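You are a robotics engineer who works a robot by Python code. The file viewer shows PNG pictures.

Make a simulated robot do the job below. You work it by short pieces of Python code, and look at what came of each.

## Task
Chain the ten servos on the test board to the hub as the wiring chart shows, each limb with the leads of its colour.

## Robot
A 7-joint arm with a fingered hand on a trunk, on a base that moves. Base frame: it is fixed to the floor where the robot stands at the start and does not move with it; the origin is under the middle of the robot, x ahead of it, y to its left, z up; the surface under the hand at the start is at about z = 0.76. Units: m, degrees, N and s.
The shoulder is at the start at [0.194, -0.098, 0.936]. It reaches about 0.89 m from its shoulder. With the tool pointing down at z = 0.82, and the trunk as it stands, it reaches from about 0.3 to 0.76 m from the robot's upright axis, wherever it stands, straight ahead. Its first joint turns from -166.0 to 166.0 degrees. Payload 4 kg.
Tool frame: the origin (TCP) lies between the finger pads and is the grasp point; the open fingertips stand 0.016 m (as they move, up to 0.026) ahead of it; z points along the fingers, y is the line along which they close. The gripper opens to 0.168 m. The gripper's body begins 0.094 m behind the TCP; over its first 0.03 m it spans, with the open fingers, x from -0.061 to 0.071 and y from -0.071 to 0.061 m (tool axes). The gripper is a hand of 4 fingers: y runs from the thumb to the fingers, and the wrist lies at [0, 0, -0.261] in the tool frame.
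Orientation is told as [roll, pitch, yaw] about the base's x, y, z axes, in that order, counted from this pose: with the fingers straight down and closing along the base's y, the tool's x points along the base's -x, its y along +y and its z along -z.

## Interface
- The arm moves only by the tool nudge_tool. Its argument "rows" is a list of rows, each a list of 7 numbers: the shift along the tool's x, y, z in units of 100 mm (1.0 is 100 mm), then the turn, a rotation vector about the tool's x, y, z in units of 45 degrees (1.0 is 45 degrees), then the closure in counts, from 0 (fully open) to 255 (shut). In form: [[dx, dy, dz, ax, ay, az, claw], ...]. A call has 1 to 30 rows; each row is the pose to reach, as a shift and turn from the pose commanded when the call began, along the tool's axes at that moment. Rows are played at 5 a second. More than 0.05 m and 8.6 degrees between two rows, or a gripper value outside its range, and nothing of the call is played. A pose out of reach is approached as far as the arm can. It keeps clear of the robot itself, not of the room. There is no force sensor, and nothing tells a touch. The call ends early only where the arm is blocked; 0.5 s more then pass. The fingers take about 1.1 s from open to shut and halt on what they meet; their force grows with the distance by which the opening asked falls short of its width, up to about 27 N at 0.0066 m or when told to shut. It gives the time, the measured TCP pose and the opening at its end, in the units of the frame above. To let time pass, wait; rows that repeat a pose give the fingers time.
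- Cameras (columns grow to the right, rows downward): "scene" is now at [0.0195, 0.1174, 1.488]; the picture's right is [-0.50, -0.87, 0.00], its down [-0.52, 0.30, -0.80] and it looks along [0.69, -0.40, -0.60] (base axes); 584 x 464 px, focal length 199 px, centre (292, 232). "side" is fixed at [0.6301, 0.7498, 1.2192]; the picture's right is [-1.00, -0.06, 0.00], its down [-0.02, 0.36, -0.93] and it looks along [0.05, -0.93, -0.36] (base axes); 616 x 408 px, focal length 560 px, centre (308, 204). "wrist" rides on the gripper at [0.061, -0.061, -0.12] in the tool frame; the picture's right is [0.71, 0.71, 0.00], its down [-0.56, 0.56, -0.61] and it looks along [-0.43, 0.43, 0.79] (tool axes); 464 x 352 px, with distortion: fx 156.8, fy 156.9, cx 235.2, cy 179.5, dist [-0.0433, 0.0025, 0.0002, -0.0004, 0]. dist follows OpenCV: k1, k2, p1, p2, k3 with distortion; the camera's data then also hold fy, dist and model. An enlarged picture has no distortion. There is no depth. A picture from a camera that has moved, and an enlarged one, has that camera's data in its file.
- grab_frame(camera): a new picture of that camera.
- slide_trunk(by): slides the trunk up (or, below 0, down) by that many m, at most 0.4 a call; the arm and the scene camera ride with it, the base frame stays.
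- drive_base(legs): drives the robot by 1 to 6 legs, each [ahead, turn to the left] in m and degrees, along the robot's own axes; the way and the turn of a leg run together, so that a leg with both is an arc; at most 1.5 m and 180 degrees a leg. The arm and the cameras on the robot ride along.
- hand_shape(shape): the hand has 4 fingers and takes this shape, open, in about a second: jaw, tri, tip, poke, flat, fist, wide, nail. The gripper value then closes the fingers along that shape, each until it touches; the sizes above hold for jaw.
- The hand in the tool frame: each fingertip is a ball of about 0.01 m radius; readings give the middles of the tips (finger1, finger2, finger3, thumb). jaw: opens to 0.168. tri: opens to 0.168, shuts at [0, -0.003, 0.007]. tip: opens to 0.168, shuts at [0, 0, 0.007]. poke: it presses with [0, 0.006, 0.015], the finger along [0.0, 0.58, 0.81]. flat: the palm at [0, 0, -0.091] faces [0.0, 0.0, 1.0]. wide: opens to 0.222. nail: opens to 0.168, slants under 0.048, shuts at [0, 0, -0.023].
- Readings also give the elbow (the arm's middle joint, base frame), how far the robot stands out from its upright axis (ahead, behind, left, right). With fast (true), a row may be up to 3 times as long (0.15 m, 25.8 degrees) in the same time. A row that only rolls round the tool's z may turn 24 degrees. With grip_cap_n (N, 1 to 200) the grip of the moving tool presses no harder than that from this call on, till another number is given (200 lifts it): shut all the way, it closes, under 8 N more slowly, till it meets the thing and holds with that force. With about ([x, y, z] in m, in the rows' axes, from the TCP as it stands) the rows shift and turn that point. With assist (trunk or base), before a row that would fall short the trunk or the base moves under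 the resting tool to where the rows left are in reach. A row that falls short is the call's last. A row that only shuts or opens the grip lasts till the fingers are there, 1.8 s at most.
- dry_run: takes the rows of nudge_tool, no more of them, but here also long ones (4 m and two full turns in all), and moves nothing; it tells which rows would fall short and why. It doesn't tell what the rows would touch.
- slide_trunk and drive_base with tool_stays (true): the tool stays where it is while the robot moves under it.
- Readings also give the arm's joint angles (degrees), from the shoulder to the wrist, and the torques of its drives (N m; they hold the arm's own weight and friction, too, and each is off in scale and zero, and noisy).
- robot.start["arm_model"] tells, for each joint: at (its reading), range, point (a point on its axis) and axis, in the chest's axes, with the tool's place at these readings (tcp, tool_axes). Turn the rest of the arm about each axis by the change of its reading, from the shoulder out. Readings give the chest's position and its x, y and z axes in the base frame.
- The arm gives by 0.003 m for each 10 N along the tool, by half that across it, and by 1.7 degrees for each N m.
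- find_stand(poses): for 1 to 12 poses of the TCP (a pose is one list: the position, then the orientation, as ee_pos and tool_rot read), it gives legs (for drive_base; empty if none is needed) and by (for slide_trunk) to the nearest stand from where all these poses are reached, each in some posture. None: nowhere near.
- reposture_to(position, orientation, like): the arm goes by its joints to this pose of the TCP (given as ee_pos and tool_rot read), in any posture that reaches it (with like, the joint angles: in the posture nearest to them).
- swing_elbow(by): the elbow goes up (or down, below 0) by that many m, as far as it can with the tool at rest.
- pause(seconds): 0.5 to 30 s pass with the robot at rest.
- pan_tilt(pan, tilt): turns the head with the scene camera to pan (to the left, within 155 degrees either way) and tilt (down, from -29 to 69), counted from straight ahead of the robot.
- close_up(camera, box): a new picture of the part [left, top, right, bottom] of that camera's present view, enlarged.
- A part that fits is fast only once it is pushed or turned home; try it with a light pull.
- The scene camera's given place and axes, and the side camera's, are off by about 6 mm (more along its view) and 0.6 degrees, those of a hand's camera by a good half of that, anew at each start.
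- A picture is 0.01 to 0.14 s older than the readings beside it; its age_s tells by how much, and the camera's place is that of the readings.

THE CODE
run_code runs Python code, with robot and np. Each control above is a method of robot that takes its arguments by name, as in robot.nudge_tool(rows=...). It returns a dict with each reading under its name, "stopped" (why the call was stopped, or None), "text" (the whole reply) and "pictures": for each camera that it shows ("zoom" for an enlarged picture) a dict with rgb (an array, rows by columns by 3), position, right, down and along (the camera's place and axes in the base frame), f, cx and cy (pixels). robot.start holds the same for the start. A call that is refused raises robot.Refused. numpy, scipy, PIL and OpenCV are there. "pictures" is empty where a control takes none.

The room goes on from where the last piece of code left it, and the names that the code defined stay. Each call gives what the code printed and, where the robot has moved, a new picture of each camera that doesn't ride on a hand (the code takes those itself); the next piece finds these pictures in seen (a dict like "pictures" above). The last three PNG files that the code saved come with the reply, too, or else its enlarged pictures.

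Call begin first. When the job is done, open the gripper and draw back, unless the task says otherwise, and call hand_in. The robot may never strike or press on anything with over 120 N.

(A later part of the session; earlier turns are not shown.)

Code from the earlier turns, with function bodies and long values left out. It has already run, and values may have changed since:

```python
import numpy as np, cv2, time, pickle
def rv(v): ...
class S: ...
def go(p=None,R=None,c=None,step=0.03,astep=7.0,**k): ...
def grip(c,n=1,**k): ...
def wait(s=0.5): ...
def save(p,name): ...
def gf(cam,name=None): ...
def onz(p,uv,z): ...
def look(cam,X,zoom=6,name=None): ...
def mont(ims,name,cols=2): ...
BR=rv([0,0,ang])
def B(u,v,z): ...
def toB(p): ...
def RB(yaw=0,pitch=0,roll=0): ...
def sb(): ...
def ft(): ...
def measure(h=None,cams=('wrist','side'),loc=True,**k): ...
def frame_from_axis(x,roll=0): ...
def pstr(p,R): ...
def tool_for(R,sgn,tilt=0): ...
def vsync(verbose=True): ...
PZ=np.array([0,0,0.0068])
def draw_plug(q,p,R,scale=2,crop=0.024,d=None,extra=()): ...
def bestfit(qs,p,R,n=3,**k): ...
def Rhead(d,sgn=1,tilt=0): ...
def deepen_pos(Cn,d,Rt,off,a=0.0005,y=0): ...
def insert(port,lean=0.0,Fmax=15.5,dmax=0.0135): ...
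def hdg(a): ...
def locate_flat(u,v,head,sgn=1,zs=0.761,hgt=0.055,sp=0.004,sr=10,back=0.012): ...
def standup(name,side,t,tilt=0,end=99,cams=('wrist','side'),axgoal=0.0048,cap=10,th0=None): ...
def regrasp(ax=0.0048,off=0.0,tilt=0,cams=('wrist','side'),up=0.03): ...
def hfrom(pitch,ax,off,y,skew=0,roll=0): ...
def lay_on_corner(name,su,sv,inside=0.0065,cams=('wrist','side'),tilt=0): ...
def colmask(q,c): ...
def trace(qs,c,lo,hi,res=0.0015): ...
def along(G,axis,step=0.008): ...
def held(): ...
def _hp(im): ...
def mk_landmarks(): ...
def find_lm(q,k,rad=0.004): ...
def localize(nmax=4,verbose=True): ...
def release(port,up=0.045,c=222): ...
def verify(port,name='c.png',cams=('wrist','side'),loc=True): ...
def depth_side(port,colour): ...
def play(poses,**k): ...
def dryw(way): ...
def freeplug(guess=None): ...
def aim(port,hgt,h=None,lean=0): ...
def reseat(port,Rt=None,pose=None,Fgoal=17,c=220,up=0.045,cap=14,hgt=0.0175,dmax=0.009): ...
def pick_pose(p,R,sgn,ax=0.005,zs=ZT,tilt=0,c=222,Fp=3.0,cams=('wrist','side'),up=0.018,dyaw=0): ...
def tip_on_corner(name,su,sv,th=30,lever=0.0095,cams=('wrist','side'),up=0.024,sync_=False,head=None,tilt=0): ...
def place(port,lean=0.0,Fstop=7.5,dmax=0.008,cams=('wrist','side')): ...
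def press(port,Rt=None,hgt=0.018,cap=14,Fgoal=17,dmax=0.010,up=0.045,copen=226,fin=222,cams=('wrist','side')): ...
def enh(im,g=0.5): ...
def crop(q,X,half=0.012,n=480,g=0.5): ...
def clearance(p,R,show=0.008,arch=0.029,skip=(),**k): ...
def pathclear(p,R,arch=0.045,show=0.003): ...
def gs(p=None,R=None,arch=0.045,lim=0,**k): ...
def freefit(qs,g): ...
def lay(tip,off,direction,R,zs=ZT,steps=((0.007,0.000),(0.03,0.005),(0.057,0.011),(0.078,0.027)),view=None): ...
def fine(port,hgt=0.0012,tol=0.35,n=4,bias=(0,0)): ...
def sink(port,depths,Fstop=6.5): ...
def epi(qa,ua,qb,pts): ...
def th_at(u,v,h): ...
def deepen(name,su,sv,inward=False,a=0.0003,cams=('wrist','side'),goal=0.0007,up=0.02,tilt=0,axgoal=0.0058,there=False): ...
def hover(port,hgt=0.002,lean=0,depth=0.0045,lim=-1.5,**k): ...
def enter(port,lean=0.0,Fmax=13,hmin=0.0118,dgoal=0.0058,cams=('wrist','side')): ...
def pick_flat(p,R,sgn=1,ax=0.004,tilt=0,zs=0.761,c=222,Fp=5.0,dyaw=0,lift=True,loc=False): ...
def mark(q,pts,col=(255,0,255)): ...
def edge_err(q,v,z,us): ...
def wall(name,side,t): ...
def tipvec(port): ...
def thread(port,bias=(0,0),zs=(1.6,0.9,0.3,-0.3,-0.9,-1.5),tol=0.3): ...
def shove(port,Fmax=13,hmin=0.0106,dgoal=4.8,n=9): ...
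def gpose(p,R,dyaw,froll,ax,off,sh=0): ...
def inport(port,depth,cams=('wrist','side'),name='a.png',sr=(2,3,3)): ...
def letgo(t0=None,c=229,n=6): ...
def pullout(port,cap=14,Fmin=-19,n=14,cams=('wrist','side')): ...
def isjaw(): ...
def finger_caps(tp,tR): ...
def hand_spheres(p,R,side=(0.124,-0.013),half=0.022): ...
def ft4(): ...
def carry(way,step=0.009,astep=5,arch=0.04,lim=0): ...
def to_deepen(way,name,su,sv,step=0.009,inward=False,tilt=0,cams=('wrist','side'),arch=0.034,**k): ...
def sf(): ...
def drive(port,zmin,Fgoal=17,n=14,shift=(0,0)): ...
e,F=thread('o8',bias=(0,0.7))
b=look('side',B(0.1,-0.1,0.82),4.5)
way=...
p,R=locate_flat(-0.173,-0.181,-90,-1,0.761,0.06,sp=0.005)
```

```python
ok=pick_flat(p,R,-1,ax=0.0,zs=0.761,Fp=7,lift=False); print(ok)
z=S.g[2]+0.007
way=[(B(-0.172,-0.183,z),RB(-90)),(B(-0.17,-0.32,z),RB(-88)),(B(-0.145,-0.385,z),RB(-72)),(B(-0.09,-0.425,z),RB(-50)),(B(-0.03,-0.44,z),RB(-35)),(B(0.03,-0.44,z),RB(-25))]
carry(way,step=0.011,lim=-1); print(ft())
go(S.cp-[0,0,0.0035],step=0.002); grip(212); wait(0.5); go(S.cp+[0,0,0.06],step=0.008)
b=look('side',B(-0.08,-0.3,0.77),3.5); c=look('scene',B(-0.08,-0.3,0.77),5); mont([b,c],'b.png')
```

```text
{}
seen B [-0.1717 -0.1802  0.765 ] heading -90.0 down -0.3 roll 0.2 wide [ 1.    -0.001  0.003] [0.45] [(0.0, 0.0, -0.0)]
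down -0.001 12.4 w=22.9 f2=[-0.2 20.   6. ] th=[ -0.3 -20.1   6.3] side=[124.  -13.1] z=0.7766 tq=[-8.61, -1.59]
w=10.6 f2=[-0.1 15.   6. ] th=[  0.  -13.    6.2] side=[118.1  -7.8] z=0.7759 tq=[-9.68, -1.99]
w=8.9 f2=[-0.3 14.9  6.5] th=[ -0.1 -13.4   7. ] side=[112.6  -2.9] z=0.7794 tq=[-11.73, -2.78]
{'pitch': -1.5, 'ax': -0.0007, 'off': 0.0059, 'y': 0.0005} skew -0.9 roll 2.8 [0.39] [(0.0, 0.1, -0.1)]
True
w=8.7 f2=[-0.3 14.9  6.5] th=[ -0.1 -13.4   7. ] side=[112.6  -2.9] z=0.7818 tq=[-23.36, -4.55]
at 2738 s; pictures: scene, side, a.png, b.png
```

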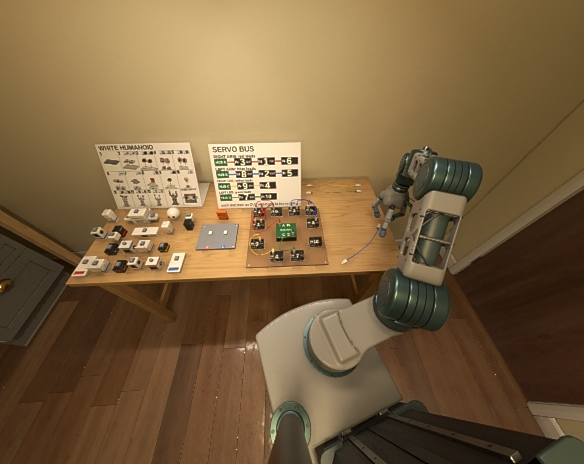

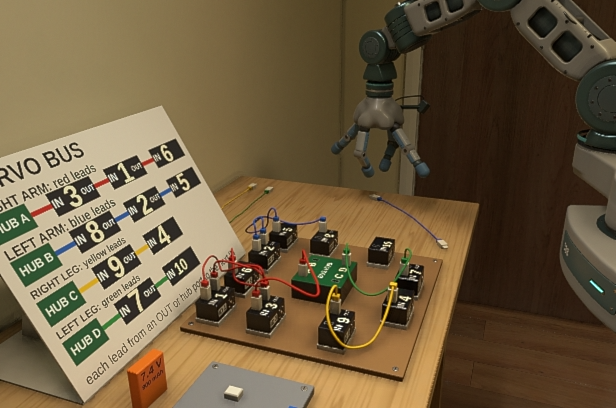

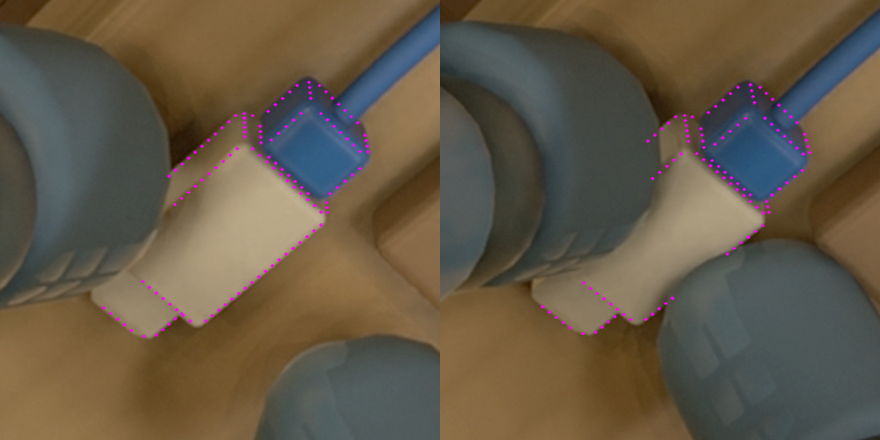

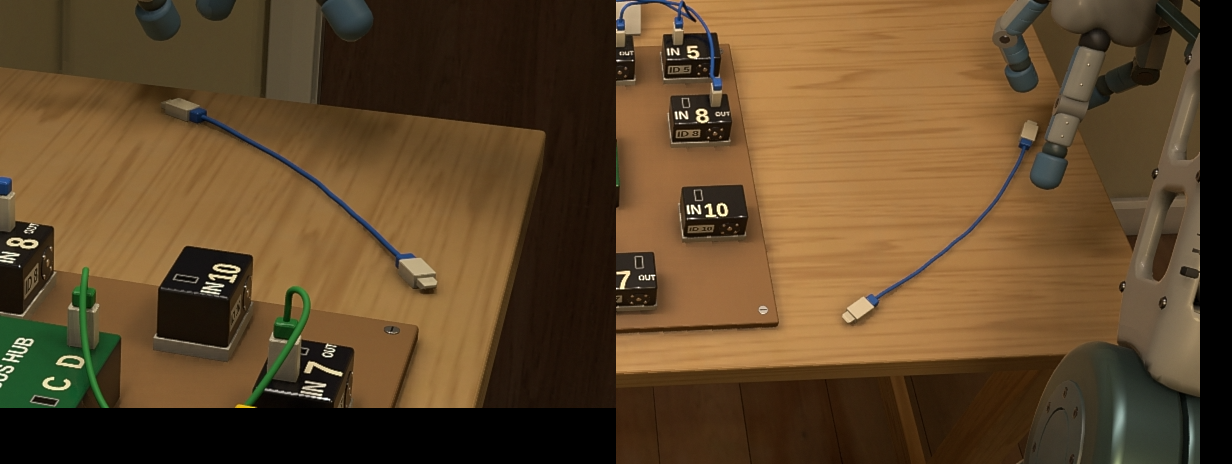

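```python
u,v,_=toB(onz(b,(418,270),0.767)); print(u,v,S.r.get('chest'))
carry([(B(-0.05,-0.33,0.86),RB(-45)),(B(u+0.01,v,0.85),RB(-58))],step=0.015)
p,R=locate_flat(u,v,122,1,0.761,0.06,sp=0.006,sr=14); sb()
```

```text
-0.15027705125842863 -0.23843097525757043 None
goc off [-0.5379 -1.8128  0.8   ] [ 0.051  -0.1934  0.4529]
found B [-0.1492 -0.2412  0.765 ] heading 121.8 down 0.0 roll -0.0 wide [-0.85  -0.528 -0.   ] [0.47] [(0.0, 0.0, -0.0), (0.0, 0.0, -0.0)]
t 2745.4 B [-0.1387 -0.243   0.8218] cmdB [-0.1387 -0.2411  0.821 ] rotB [  0.2   0.  -57.5] w 0.0279 q [97.5, -86.9, 14.7, 131.0, 0.0, 34.1, -25.7]
at 2745 s; pictures: scene, side, a.png
```

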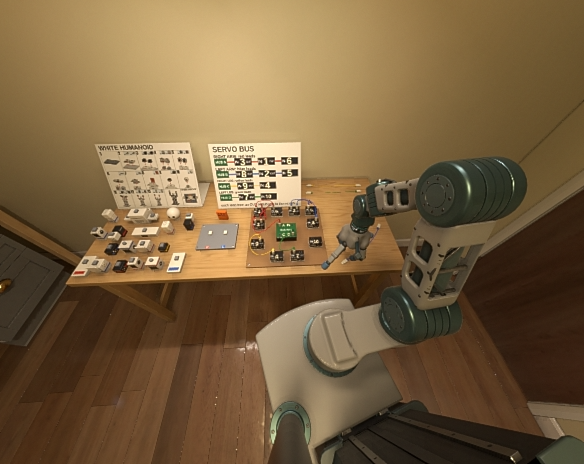

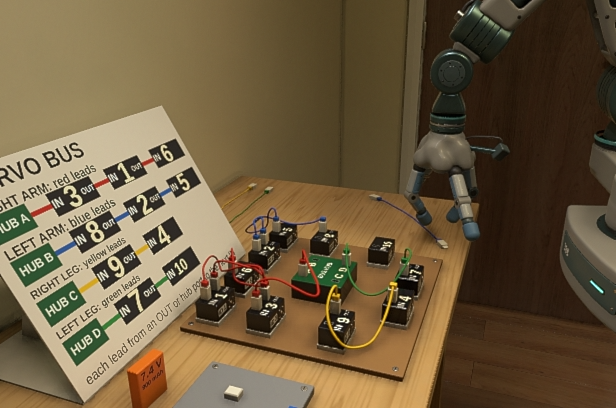

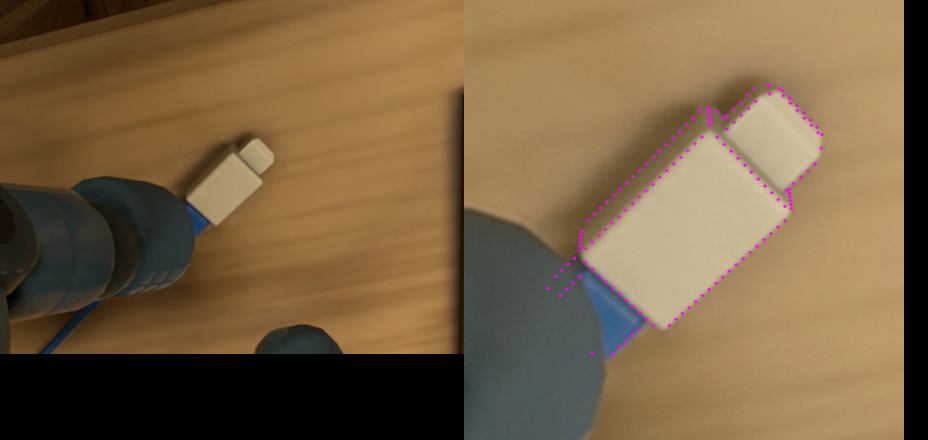

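```python
print([k for k in S.r.keys()])
ok=pick_flat(p,R,1,ax=0.004,zs=0.761,Fp=7); print(ok)
if ok: to_deepen([(B(-0.10,-0.225,0.812),RB(-60)),(B(-0.052,-0.205,0.829),RB(-64)),(B(-0.058,-0.15,0.831),RB(-56))],'10',-1,1,goal=0.0002,step=0.01); sb()
```

```text
['stopped', 'text', 'time', 'ee_pos', 'tool_rot', 'grip_width', 'shape', 'fingertips', 'joint angles', 'joint torques', 'elbow', 'trunk travel left (down, up)', 'robot x, y, heading', 'stands out', 'chest position', 'chest axes', 'head pan, tilt', 'pictures']
{}
seen B [-0.148  -0.2392  0.765 ] heading 122.6 down -0.0 roll 0.2 wide [-0.843 -0.539  0.003] [0.5] [(0.0, 0.0, -0.0)]
down -0.0026 9.3 w=22.7 f2=[-0.2 20.1  5.8] th=[  0.1 -20.4   6.5] side=[124.3 -12.3] z=0.7779 tq=[-11.01, -2.31]
w=8.5 f2=[-0.2 15.2  7.2] th=[ -0.4 -13.3   6.8] side=[116.6  -7. ] z=0.7779 tq=[-12.16, -2.55]
w=7.9 f2=[-0.2 15.2  7.2] th=[ -0.4 -13.3   6.8] side=[113.1  -4.1] z=0.7934 tq=[-13.05, -3.51]
{'pitch': -1.0, 'ax': 0.0044, 'off': 0.0063, 'y': 0.0006} skew 0.5 roll -0.4 [0.45] [(0.0, 0.1, -0.0)]
True
way {'side+1/plug_i7': 2.9}
loc 9 d [ 0.3 -1.8  0.3] sig [0.12 0.26 0.26] res 9.5 tcp-cmd [-2.32 -0.72  0.81]
{'pitch': 0.3, 'ax': 0.0042, 'off': 0.0073, 'y': 0.0011} skew 0.8 roll -0.6 [0.46, 0.33] [(0.0, 0.0, -0.0)]
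{'pinch+1/s10': 0.8, 'pinch-1/s10': 0.8}
{'pitch': 4.5, 'ax': 0.0052, 'off': 0.0008, 'y': 0.0011} skew 0.1 roll 1.8 [0.48, 0.41] [(0.0, 0.0, -0.0)]
{'pitch': 4.8, 'ax': 0.0056, 'off': -0.0017, 'y': 0.0001} skew 0.9 roll -0.1 [0.47, 0.41] [(0.0, 0.0, -0.0)]
{'pitch': 2.6, 'ax': 0.0057, 'off': -0.0018, 'y': 0.0002} skew 0.6 roll -0.4 [0.46, 0.38] [(0.0, 0.0, -0.0)]
w=7.0 f2=[-0.3 12.5  5.3] th=[ -0.1 -12.4   6.2] side=[113.1  -4.1] z=0.8366 tq=[-15.8, -4.18]
t 2771.1 B [-0.0785 -0.0984  0.8366] cmdB [-0.0785 -0.0984  0.8366] rotB [ -0.2   0.  -44.8] w 0.007 q [82.2, -92.9, 22.3, 116.0, 0.1, 41.8, -17.2]
at 2771 s; pictures: scene, side, a.png
```

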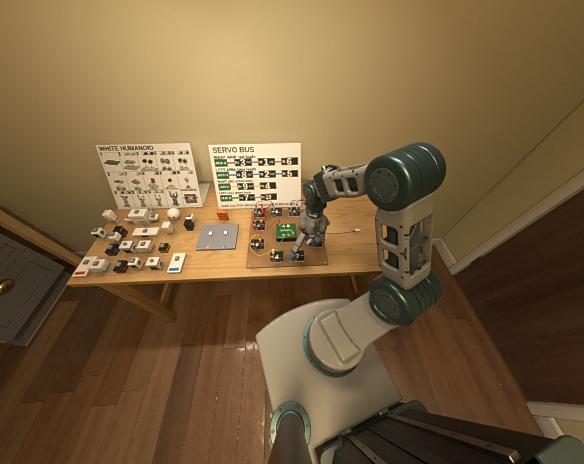

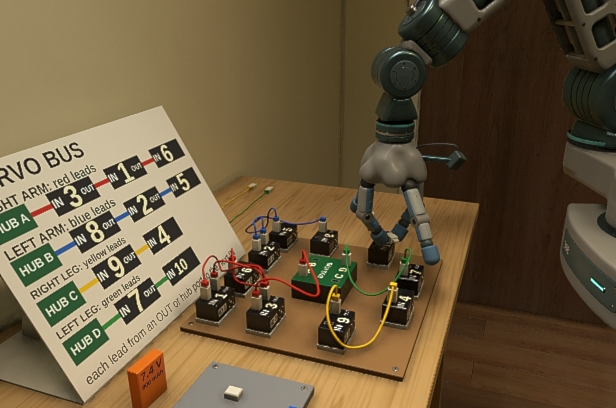

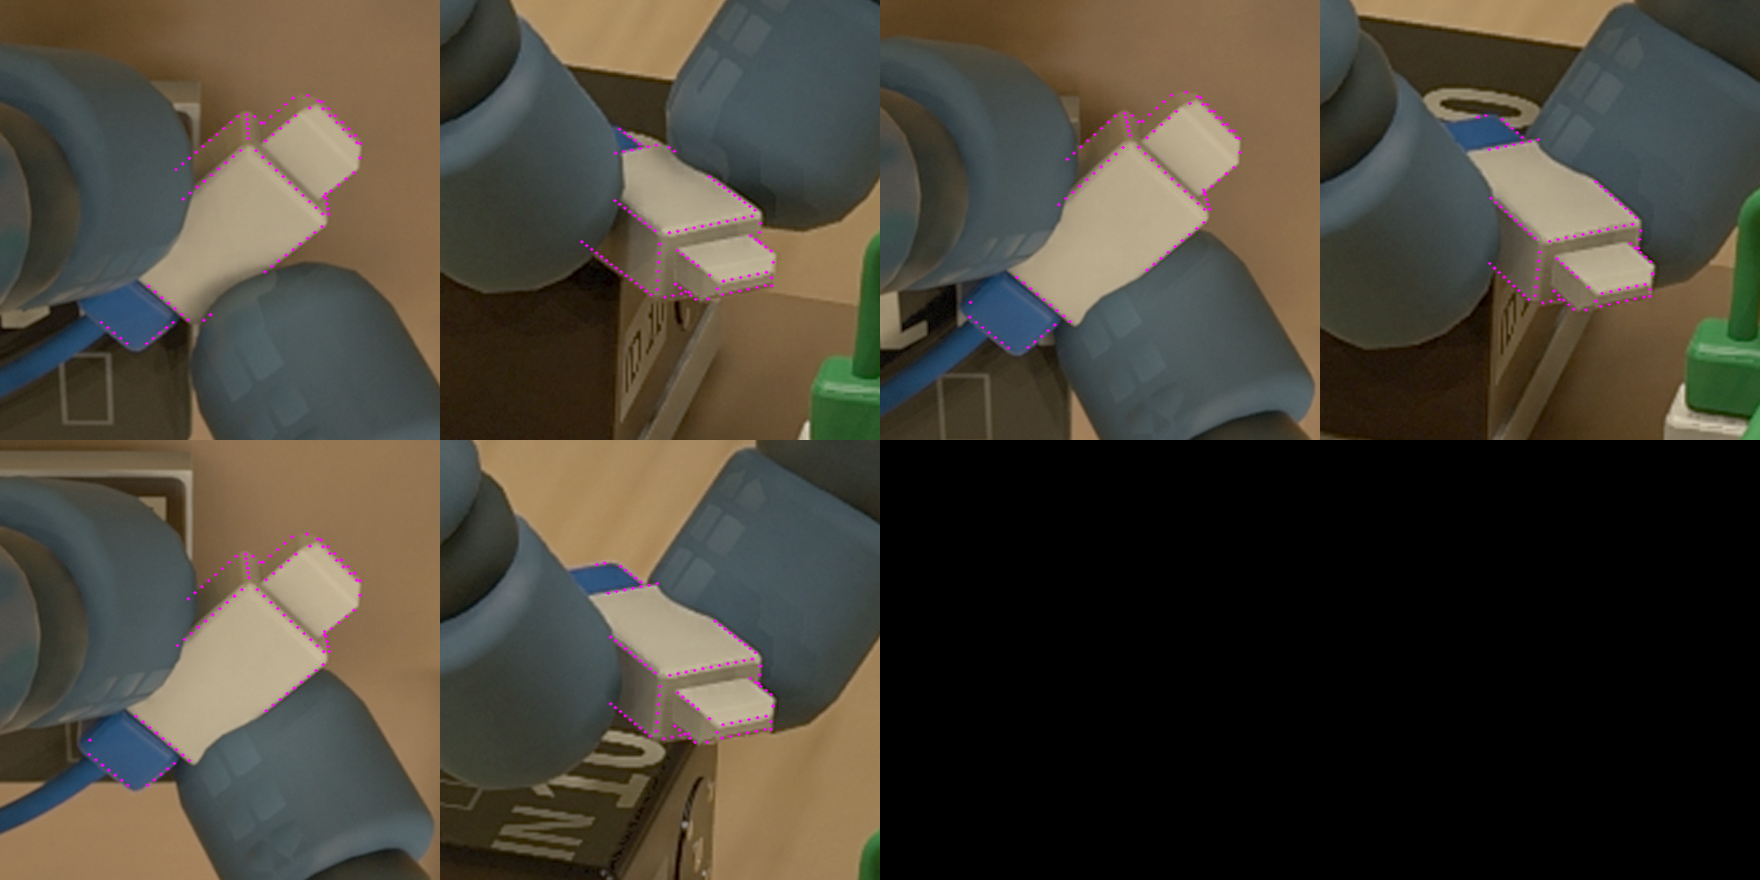

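```python
tip_on_corner('10',-1,1,th=36)
gs(B(-0.085,-0.105,0.842),step=0.006); gs(B(-0.075,-0.185,0.842),step=0.006); gs(B(-0.062,-0.185,0.842),RB(-90),step=0.006,astep=4); held()
standup('10','R',-0.062,0,end=98); sb(); print(S.r['chest position'])
```

```text
{}
{'pitch': 29.2, 'ax': 0.0052, 'off': -0.0016, 'y': 0.0001} skew 0.1 roll 0.4 [0.47, 0.48] [(0.0, 0.0, -0.0), (0.0, 0.1, -0.2)]
{}
loc 5 d [-1.3 -0.6 -0.5] sig [0.13 0.2  0.21] res 12.8 tcp-cmd [-0.7  -0.32  0.64]
{'pitch': 29.3, 'ax': 0.0054, 'off': -0.001, 'y': 0.0005} skew -0.1 roll -1.0 [0.44, 0.44] [(0.0, 0.1, -0.4)]
{'pitch': 44.1, 'ax': 0.0049, 'off': -0.0013, 'y': 0.0} skew -0.4 roll -0.6 [0.38, 0.37] [(0.0, 0.1, -0.0)]
{'pitch': 90.5, 'ax': 0.0036, 'off': -0.0008, 'y': -0.0004} skew -1.4 roll -0.1 [0.35, 0.4] [(0.0, 0.6, -0.2), (0.0, 0.6, -0.4), (0.0, 1.1, -1.0)]
w=6.6 f2=[ 0.5 12.2  6.3] th=[  0.  -11.1   6.4] side=[99.4  4. ] z=0.8382 tq=[-15.59, -4.28]
t 2800.5 B [-0.0595 -0.1579  0.8382] cmdB [-0.0595 -0.1579  0.8382] rotB [  0.1  -0.1 -89.7] w 0.0066 q [82.4, -83.0, 20.9, 117.4, 0.2, 41.7, 17.6]
[0.1201, -0.0004, 1.0569]
at 2801 s; pictures: scene, side, a.png
```

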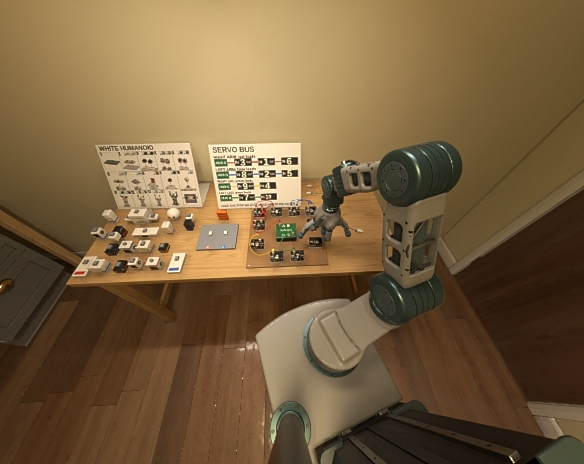

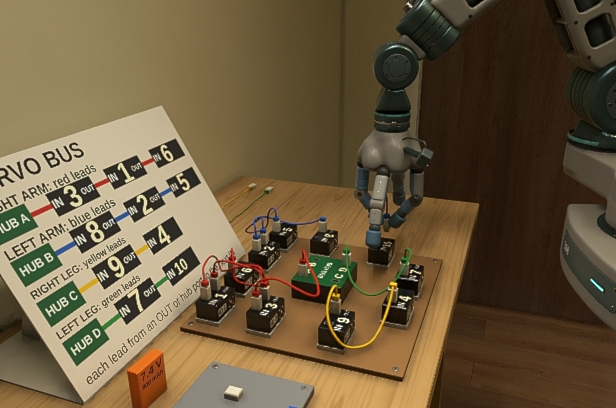

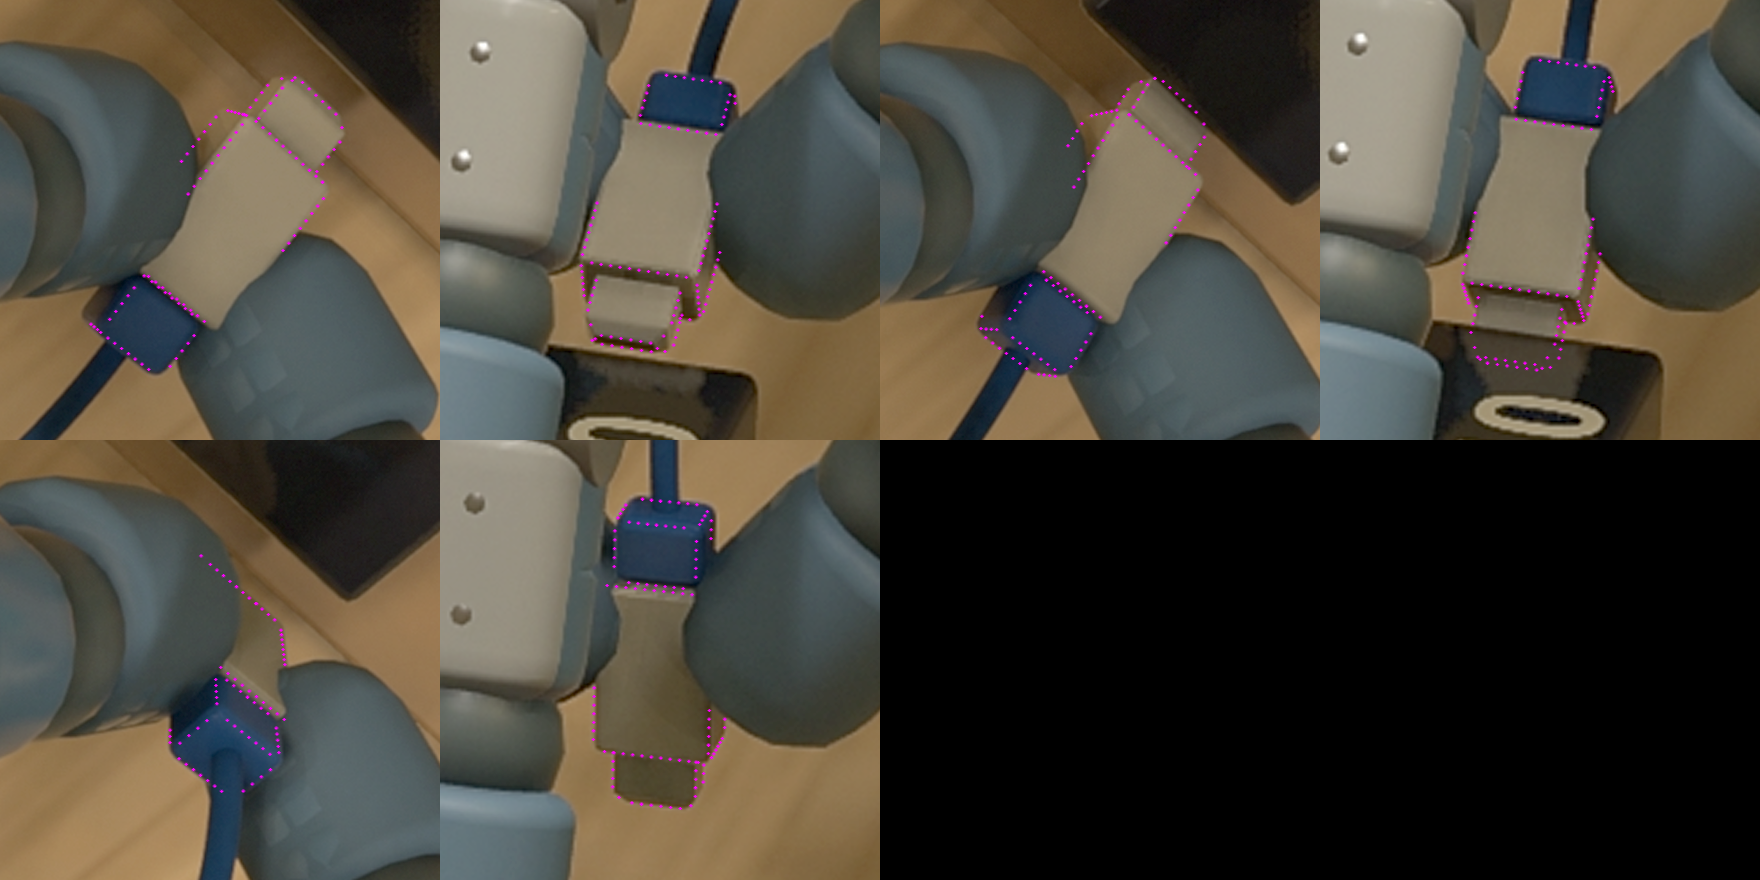

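```python
carry([(B(-0.05,-0.16,0.856),RB(-90)),(B(-0.015,-0.125,0.868),RB(-90)),(B(0.0,-0.055,0.868),RB(-90)),(B(0.026,-0.028,0.866),RB(-90)),(B(0.026,-0.028,0.845),RB(-90))],step=0.005,arch=0.046); wait(0.5); held(); vsync()
measure(loc=False,sr=(3,10,3),n=3,name=None)
hover('B',0.002); print(ft()); sb()
a=gf('wrist'); b=look('side',B(0.0,-0.12,0.8),4); c=look('scene',B(0.0,-0.12,0.8),6); mont([a,b,c],'b.png',3)
```

```text
way {'side+1/plug_D': 1.4}
loc 8 d [ 0.4 -0.7  0.5] sig [0.2  0.21 0.13] res 0.4 tcp-cmd [-2.14  1.74  1.01]
{'pitch': 89.1, 'ax': 0.0044, 'off': -0.0006, 'y': 0.0} skew -1.4 roll -3.2 [0.33, 0.39] [(0.1, 1.1, -0.2), (0.1, 0.9, -0.2)]
rot [  1.4  -0.9 -93.2] {}
loc 9 d [ 1.1  0.1 -0. ] sig [0.19 0.19 0.12] res 19.2 tcp-cmd [ 0.08 -0.59 -0.79]
{'pitch': 89.9, 'ax': 0.0036, 'off': -0.001, 'y': -0.0004} skew 0.2 roll -2.9 [0.31, 0.31] [(0.0, 0.1, -0.0), (0.0, 0.1, -0.0)]
  B: tip du 0.20 dv -0.62 dz 1.96 mm; tilt about u -1.1 v -1.7 yaw 0.1
w=7.0 f2=[-0.3 11.1  6.4] th=[  0.  -11.1   6.4] side=[98.6  5. ] z=0.8323 tq=[-20.69, -4.54]
t 2813.2 B [ 0.0258 -0.0291  0.8323] cmdB [ 0.0258 -0.0291  0.8323] rotB [  1.5  -1.1 -92.8] w 0.007 q [66.7, -80.0, 36.4, 93.7, 2.7, 49.3, 31.4]
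at 2813 s; pictures: scene, side, a.png, b.png
```

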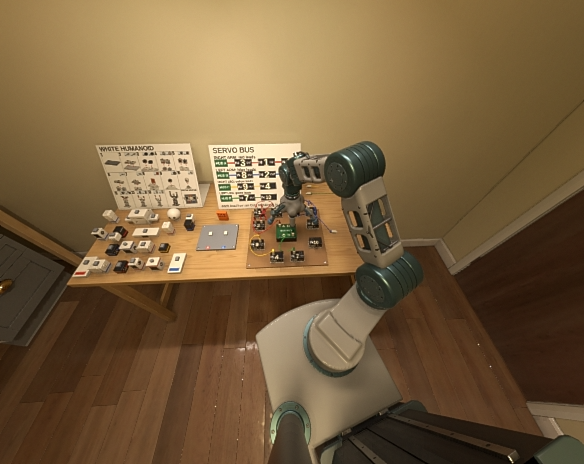

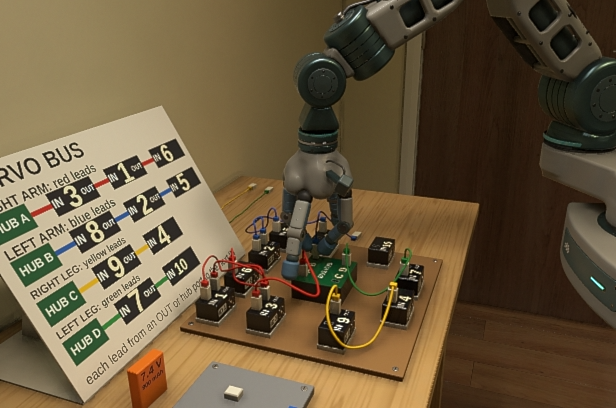

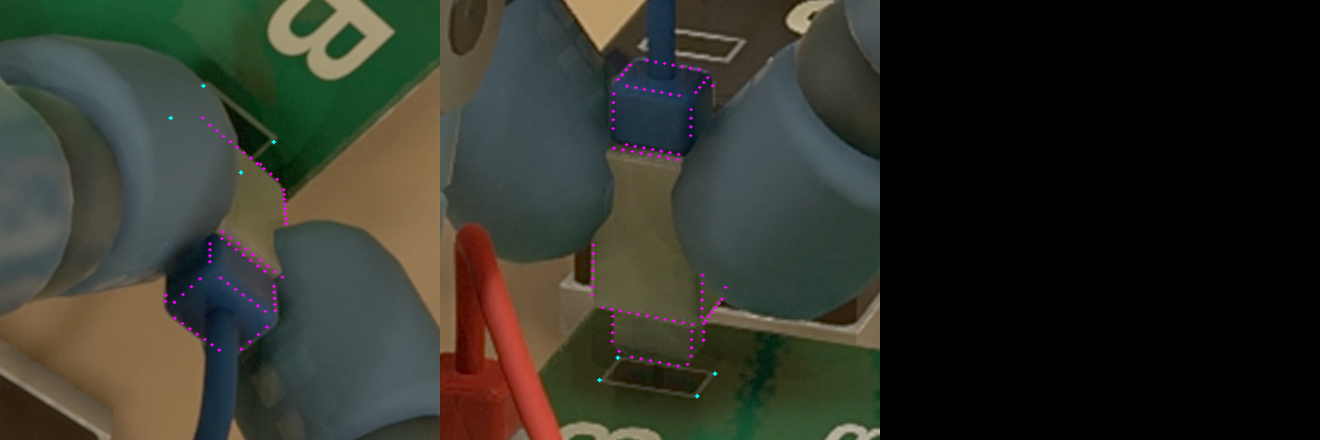

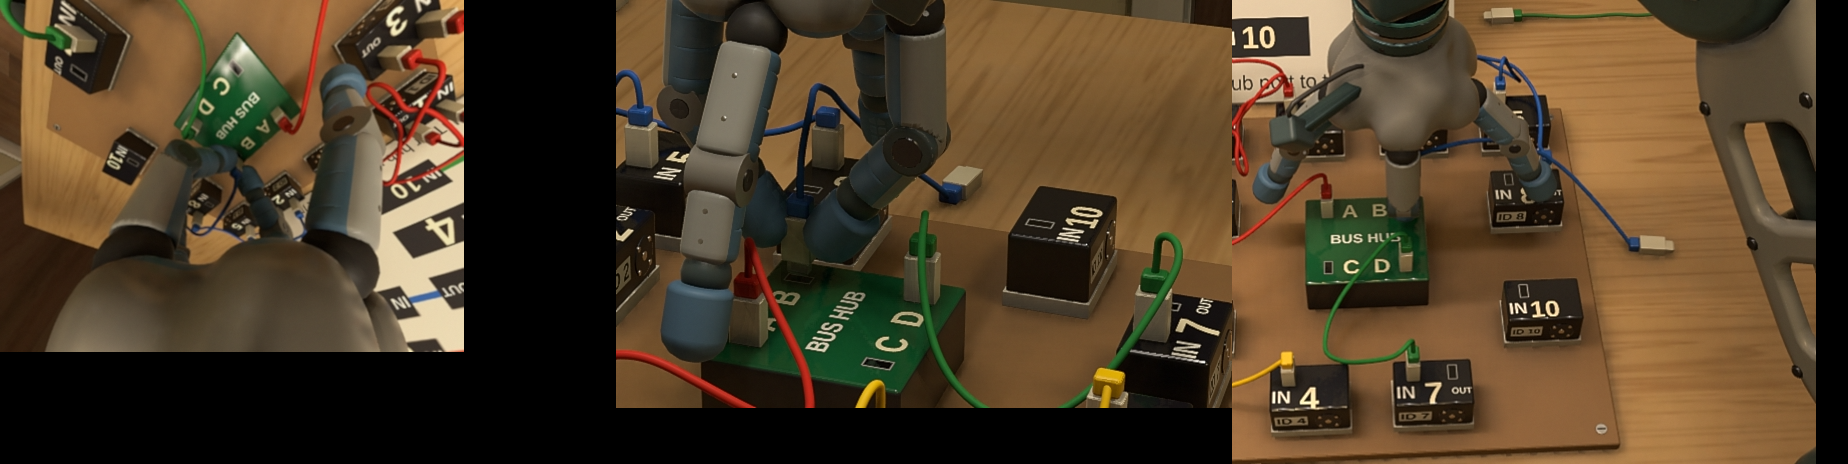

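```python
e,F=thread('B',bias=(0,0.5)); print(e,F)
if F<6 and abs(e[0])<1.1 and abs(e[1]-0.6)<1.1 and e[2]<-0.6:
    ok=shove('B',Fmax=12.5,dgoal=5.0); print(ok,S.depth,ft())
```

```text
thread [(-0.1, 0.4, 1.5, 0.4), (-0.1, 0.4, 0.7, 1.2), (-0.1, 0.4, 0.7, 1.3), (0.7, 0.4, 0.0, 1.1), (-0.1, 0.5, -0.6, 3.9), (-0.1, 0.5, -0.8, 3.8)]
{'pitch': 86.9, 'ax': 0.0034, 'off': -0.0011, 'y': -0.0001} skew 0.2 roll -1.5 [0.34, 0.29] [(0.0, 0.0, -0.0)]
  B: tip du 0.21 dv 1.68 dz -0.57 mm; tilt about u 3.0 v -0.3 yaw -1.3
[ 0.2134  1.6777 -0.5724] 3.8
at 2822 s; pictures: scene, side, a.png
```

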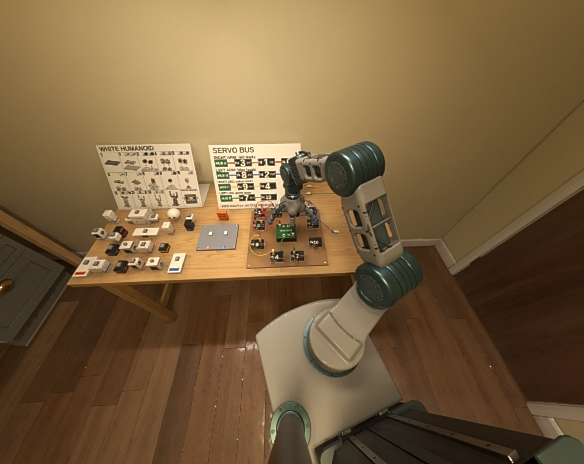

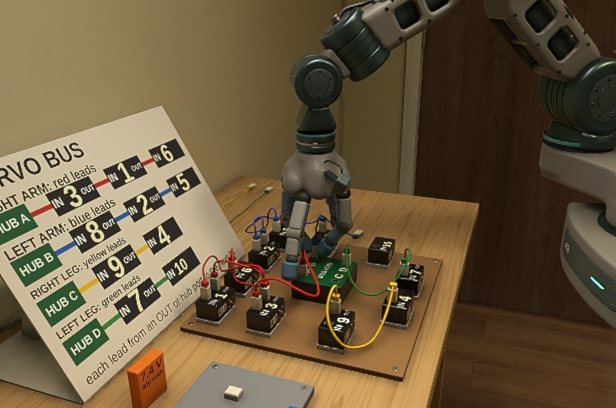

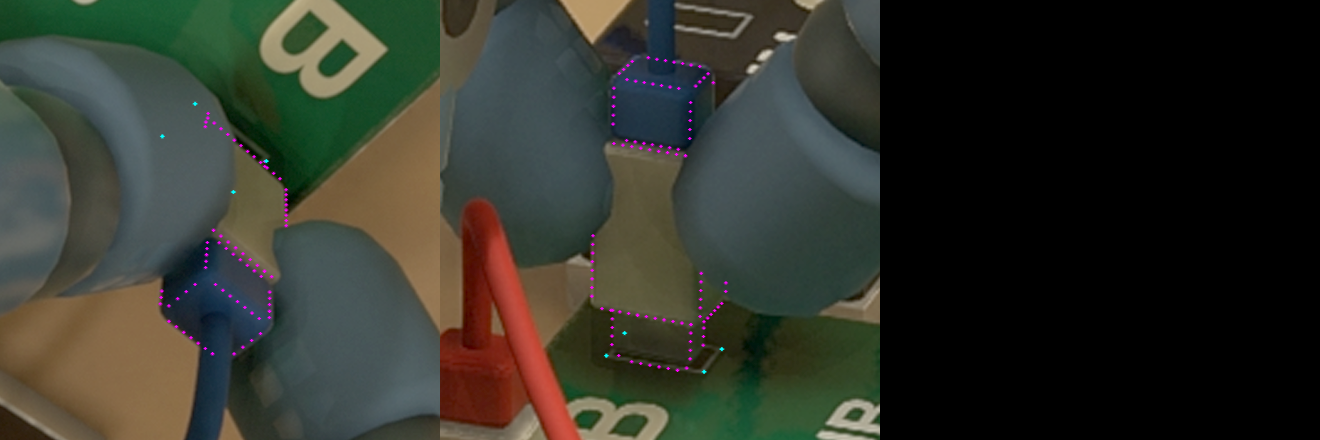

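```python
go(S.cp+BR@[0,0.0005,0],step=0.001)
ok=shove('B',Fmax=12,dgoal=5.0); print(ok,S.depth,ft())
```

```text
shove [(6.4, 1.3), (5.8, 1.7), (8.4, 2.0), (10.1, 2.5), (10.9, 4.1), (11.5, 4.4), (8.3, 6.4)]
{'pitch': 88.2, 'ax': 0.0023, 'off': -0.001, 'y': -0.0} skew -0.9 roll -0.1 [0.34, 0.28] [(0.1, 0.1, -0.1), (0.1, 0.2, -0.1)]
  B: tip du 0.13 dv 1.53 dz -5.35 mm; tilt about u 1.7 v 1.0 yaw -2.7
True 0.005348976749568801 w=7.5 f2=[ 0.1 11.7  5.6] th=[  0.1 -10.2   5.1] side=[98.6  5. ] z=0.8237 tq=[-16.48, -3.55]
at 2829 s; pictures: scene, side, a.png
```

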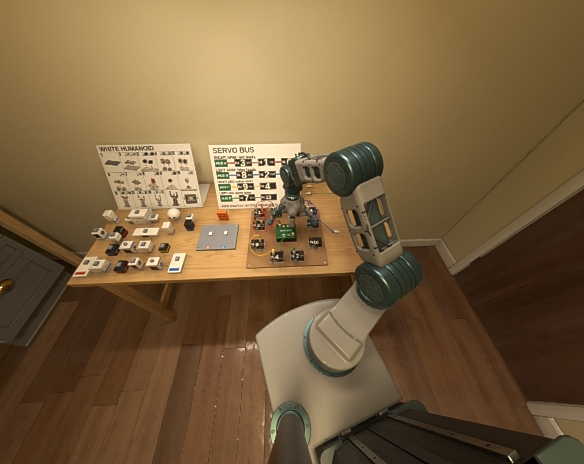

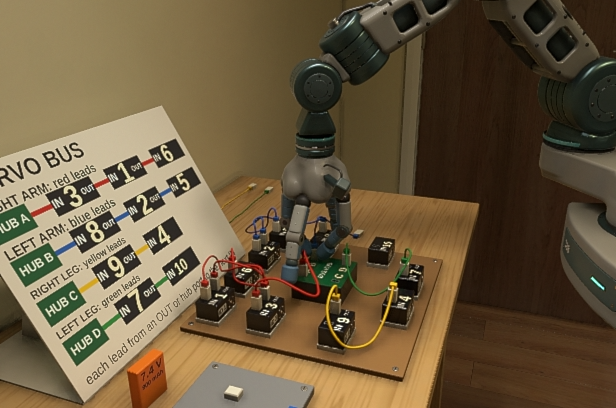

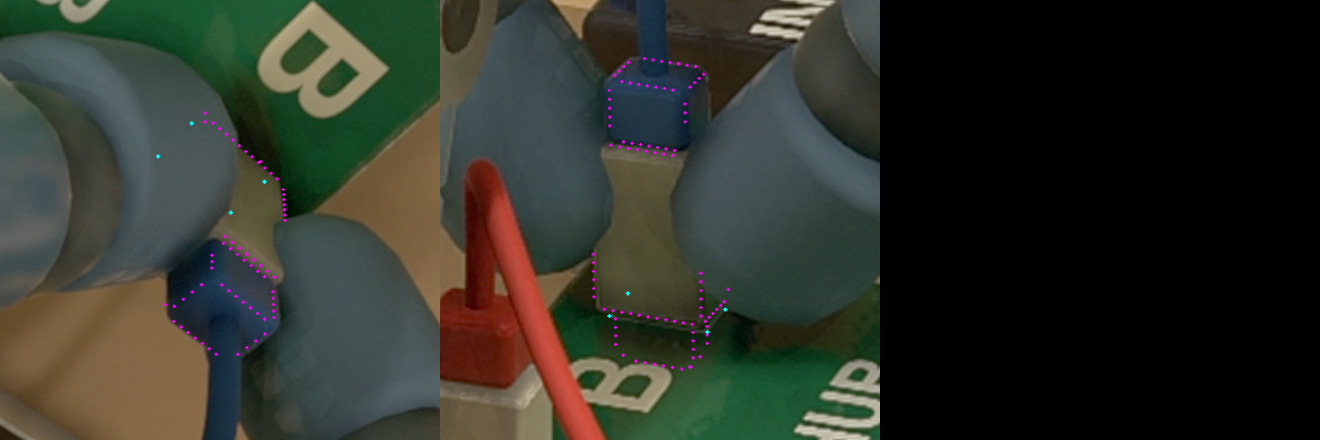

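```python
letgo(c=229)
print(press('B',RB(-91.5),hgt=0.0175,dmax=0.012,copen=229,duv=(0,0.0007))); sb()
a=gf('wrist'); b=look('side',B(0.02,-0.12,0.8),4.5); c=look('scene',B(0.0,-0.12,0.8),6); mont([a,b,c],'b.png',3)
```

```text
ease [7.8, 3.4, 3.7, -0.0]
w=16.9 f2=[-0.1 18.2  6. ] th=[ -0.2 -17.4   7.2] side=[123.6 -13.1] z=0.8239 tq=[-20.88, -4.5]
w=8.4 f2=[ 0.  13.   6.9] th=[  0.4 -12.4   6. ] side=[113.1  -4. ] z=0.8263 tq=[-21.64, -5.12]
press [(5.5, 0.4), (7.2, 0.5), (8.4, 0.5), (10.5, 0.8), (11.2, 1.6), (13.1, 1.9), (15.3, 2.7), (15.1, 2.8), (17.3, 3.1)]
verify [0.33, 0.37]  B: tip du 0.06 dv 1.23 dz -6.77 mm; tilt about u 0.9 v 0.0 yaw -1.8
True
t 2853.6 B [ 0.0257 -0.0278  0.8651] cmdB [ 0.026  -0.0273  0.8652] rotB [  0.   -0.1 -91.3] w 0.0221 q [65.0, -76.9, 32.5, 92.7, 0.2, 54.9, 30.4]
at 2854 s; pictures: scene, side, c.png, b.png
```

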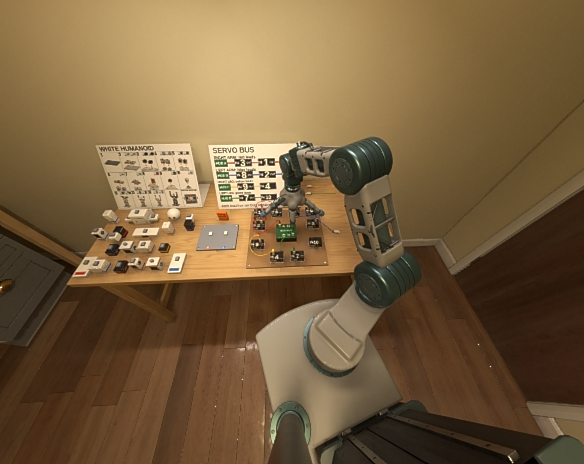

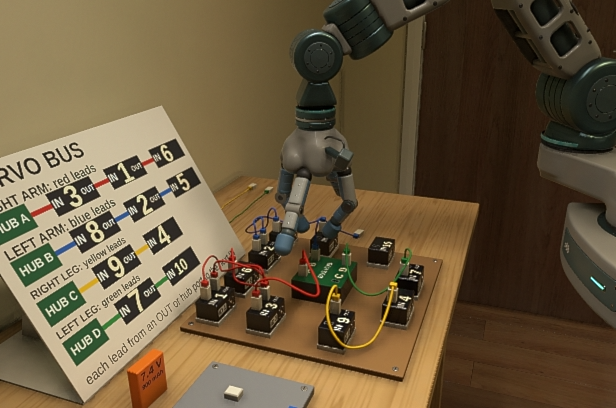

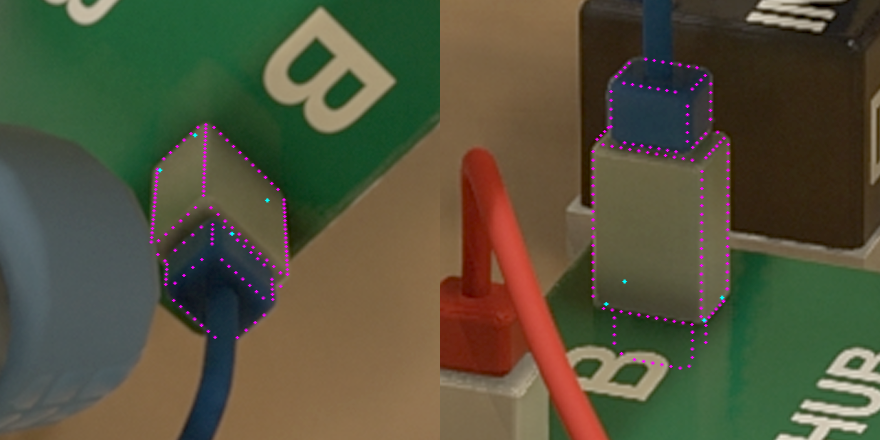

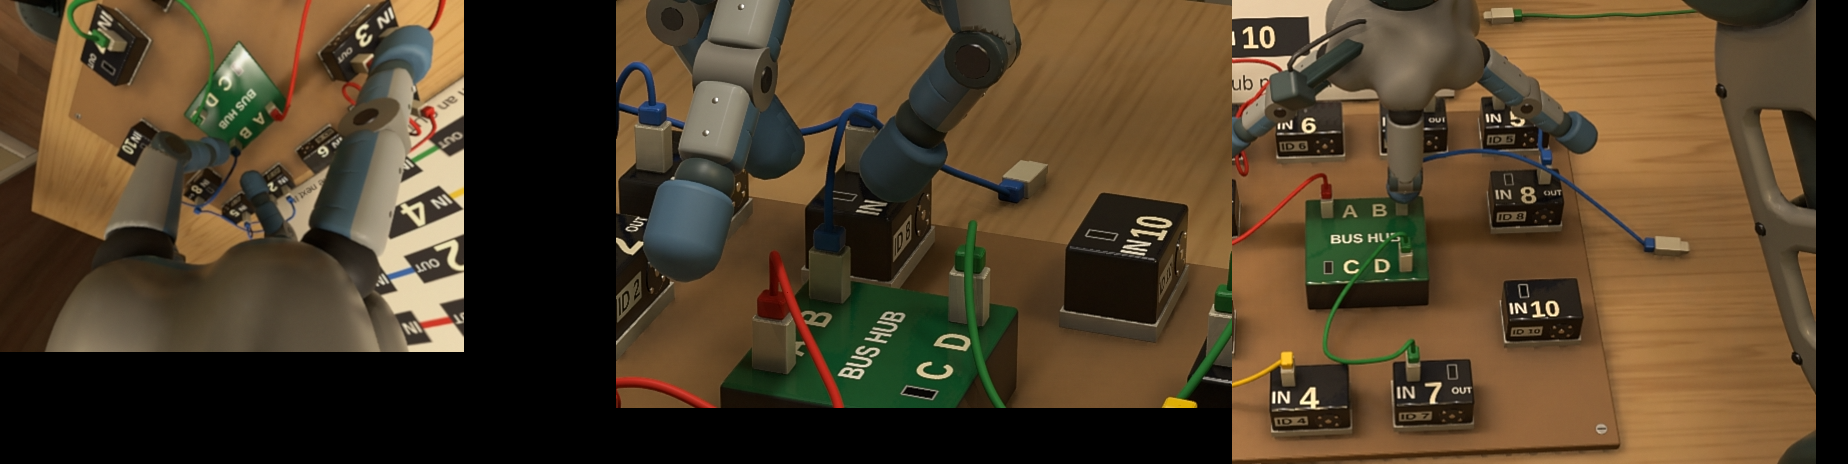

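```python
u,v,_=toB(onz(b,(1025-616,176),0.767)); print(u,v)
go(S.cp+[0,0,0.025],step=0.008); carry([(B(0.0,-0.22,0.885),RB(-100))],step=0.012,arch=0.06)
p,R=locate_flat(u,v,-102,-1,0.761,0.10,sp=0.005,sr=14); sb()
for dy in (0,4,8):
    Rt=rv([0,0,dy])@tool_for(R,-1); g=p-R[:,0]*0.0035; g[2]=0.761+0.0097; g=g-Rt@PZ; print(dy,clearance(g,Rt,show=0.008),clearance(g,Rt,side=(0.112,-0.003),half=0.014,show=0.008))
```

```text
0.010254560970977298 -0.23234654190457144
found B [ 0.0112 -0.2346  0.765 ] heading -97.7 down -0.1 roll 0.1 wide [ 0.991 -0.135  0.002] [0.44] [(0.0, 0.0, -0.0), (0.0, 0.0, -0.0)]
t 2859.9 B [ 0.0167 -0.2425  0.8611] cmdB [ 0.0167 -0.2423  0.861 ] rotB [  -0.1   -0.1 -101.7] w 0.0266 q [79.9, -65.2, 27.2, 101.0, 0.2, 51.9, 14.2]
0 {'side+1/s8': -12.5, 'pinch+1/table': 0.1, 'pinch-1/table': -0.1} {'side+1/s8': -12.2, 'side+1/board': 1.0, 'pinch+1/table': 0.0, 'pinch-1/table': -0.0}
4 {'side+1/s8': -5.4, 'pinch+1/table': 0.1, 'pinch-1/table': -0.1} {'side+1/s8': -4.6, 'side+1/board': 1.0, 'pinch+1/table': 0.0, 'pinch-1/table': -0.0}
8 {'side+1/s8': 3.0, 'pinch+1/table': 0.1, 'pinch-1/table': -0.1} {'side+1/s8': 2.9, 'side+1/board': 1.0, 'pinch+1/table': 0.0, 'pinch-1/table': -0.0}
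at 2860 s; pictures: scene, side, a.png
```

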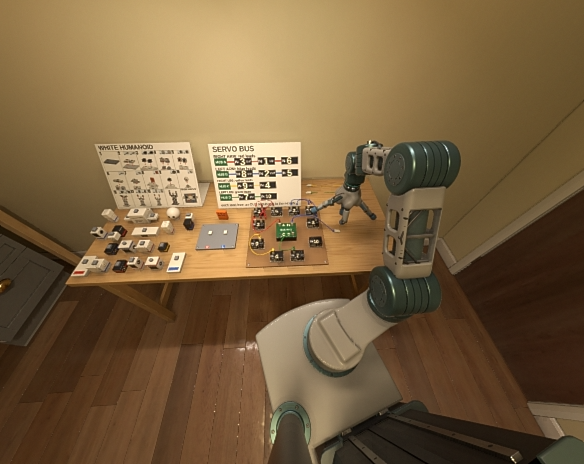

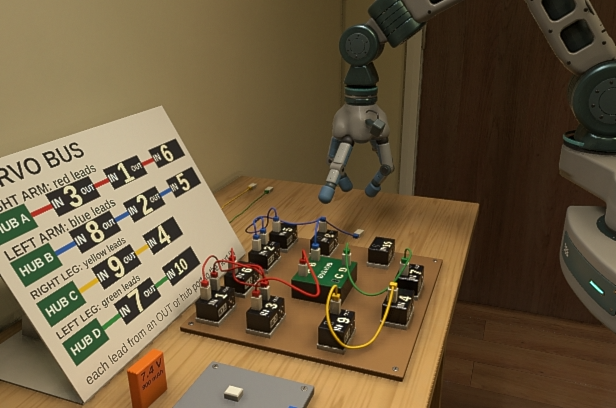

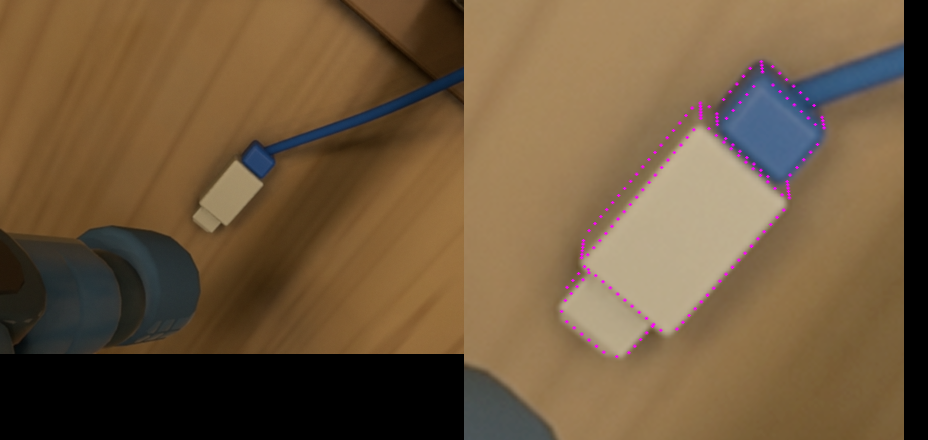

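```python
Rt=RB(-87); r0=p-R[:,0]*0.008; u,v,_=toB(r0); zt=0.761+0.0097+0.0065+0.0006
g0=B(u-0.005,v,zt); g1=B(u-0.012,v,zt)
print(toB(g0),clearance(g0,Rt,half=0.023,show=0.006),clearance(g1,Rt,half=0.023,show=0.006))
gs(np.r_[g0[:2],0.85],Rt,c=215,step=0.006); wait(0.5); vsync(); gs(g0+[0,0,0.012],step=0.005,lim=-1); wait(0.5); vsync(); go(g0,step=0.003); wait(0.5)
q=look('wrist',p,4); go(g1,step=0.0015); wait(0.5); go(g1+BR@[0.006,0,0.012],step=0.003); wait(0.5); vsync()
q2=look('wrist',p,4); q2['caps']=finger_caps(S.p,S.R); q2['blue']=True
p,R,sc=bestfit([q2],p+BR@[-0.002,0,0],frame_from_axis(hdg(-88)),n=3,sp=(0.003,0.003,0.0001),sr=(0.5,0.5,9)); print(pstr(p,R),sc); mont([q,q2,draw_plug(q2,p,R)],'a.png',3)
```

```text
[ 0.0073 -0.2267  0.7778] {'pinch+1/table': 0.3, 'pinch-1/table': 0.3} {'pinch+1/table': 0.3, 'pinch-1/table': 0.3}
loc 4 d [-0.3  0.1  0.1] sig [0.33 0.25 0.44] res 17.6 tcp-cmd [ 1.35 -0.53  0.21]
localize: nothing seen
localize: nothing seen
B [ 0.004  -0.2354  0.765 ] heading -93.7 down -0.2 roll 0.1 wide [ 0.998 -0.065  0.001] [0.43]
at 2870 s; pictures: scene, side, a.png
```

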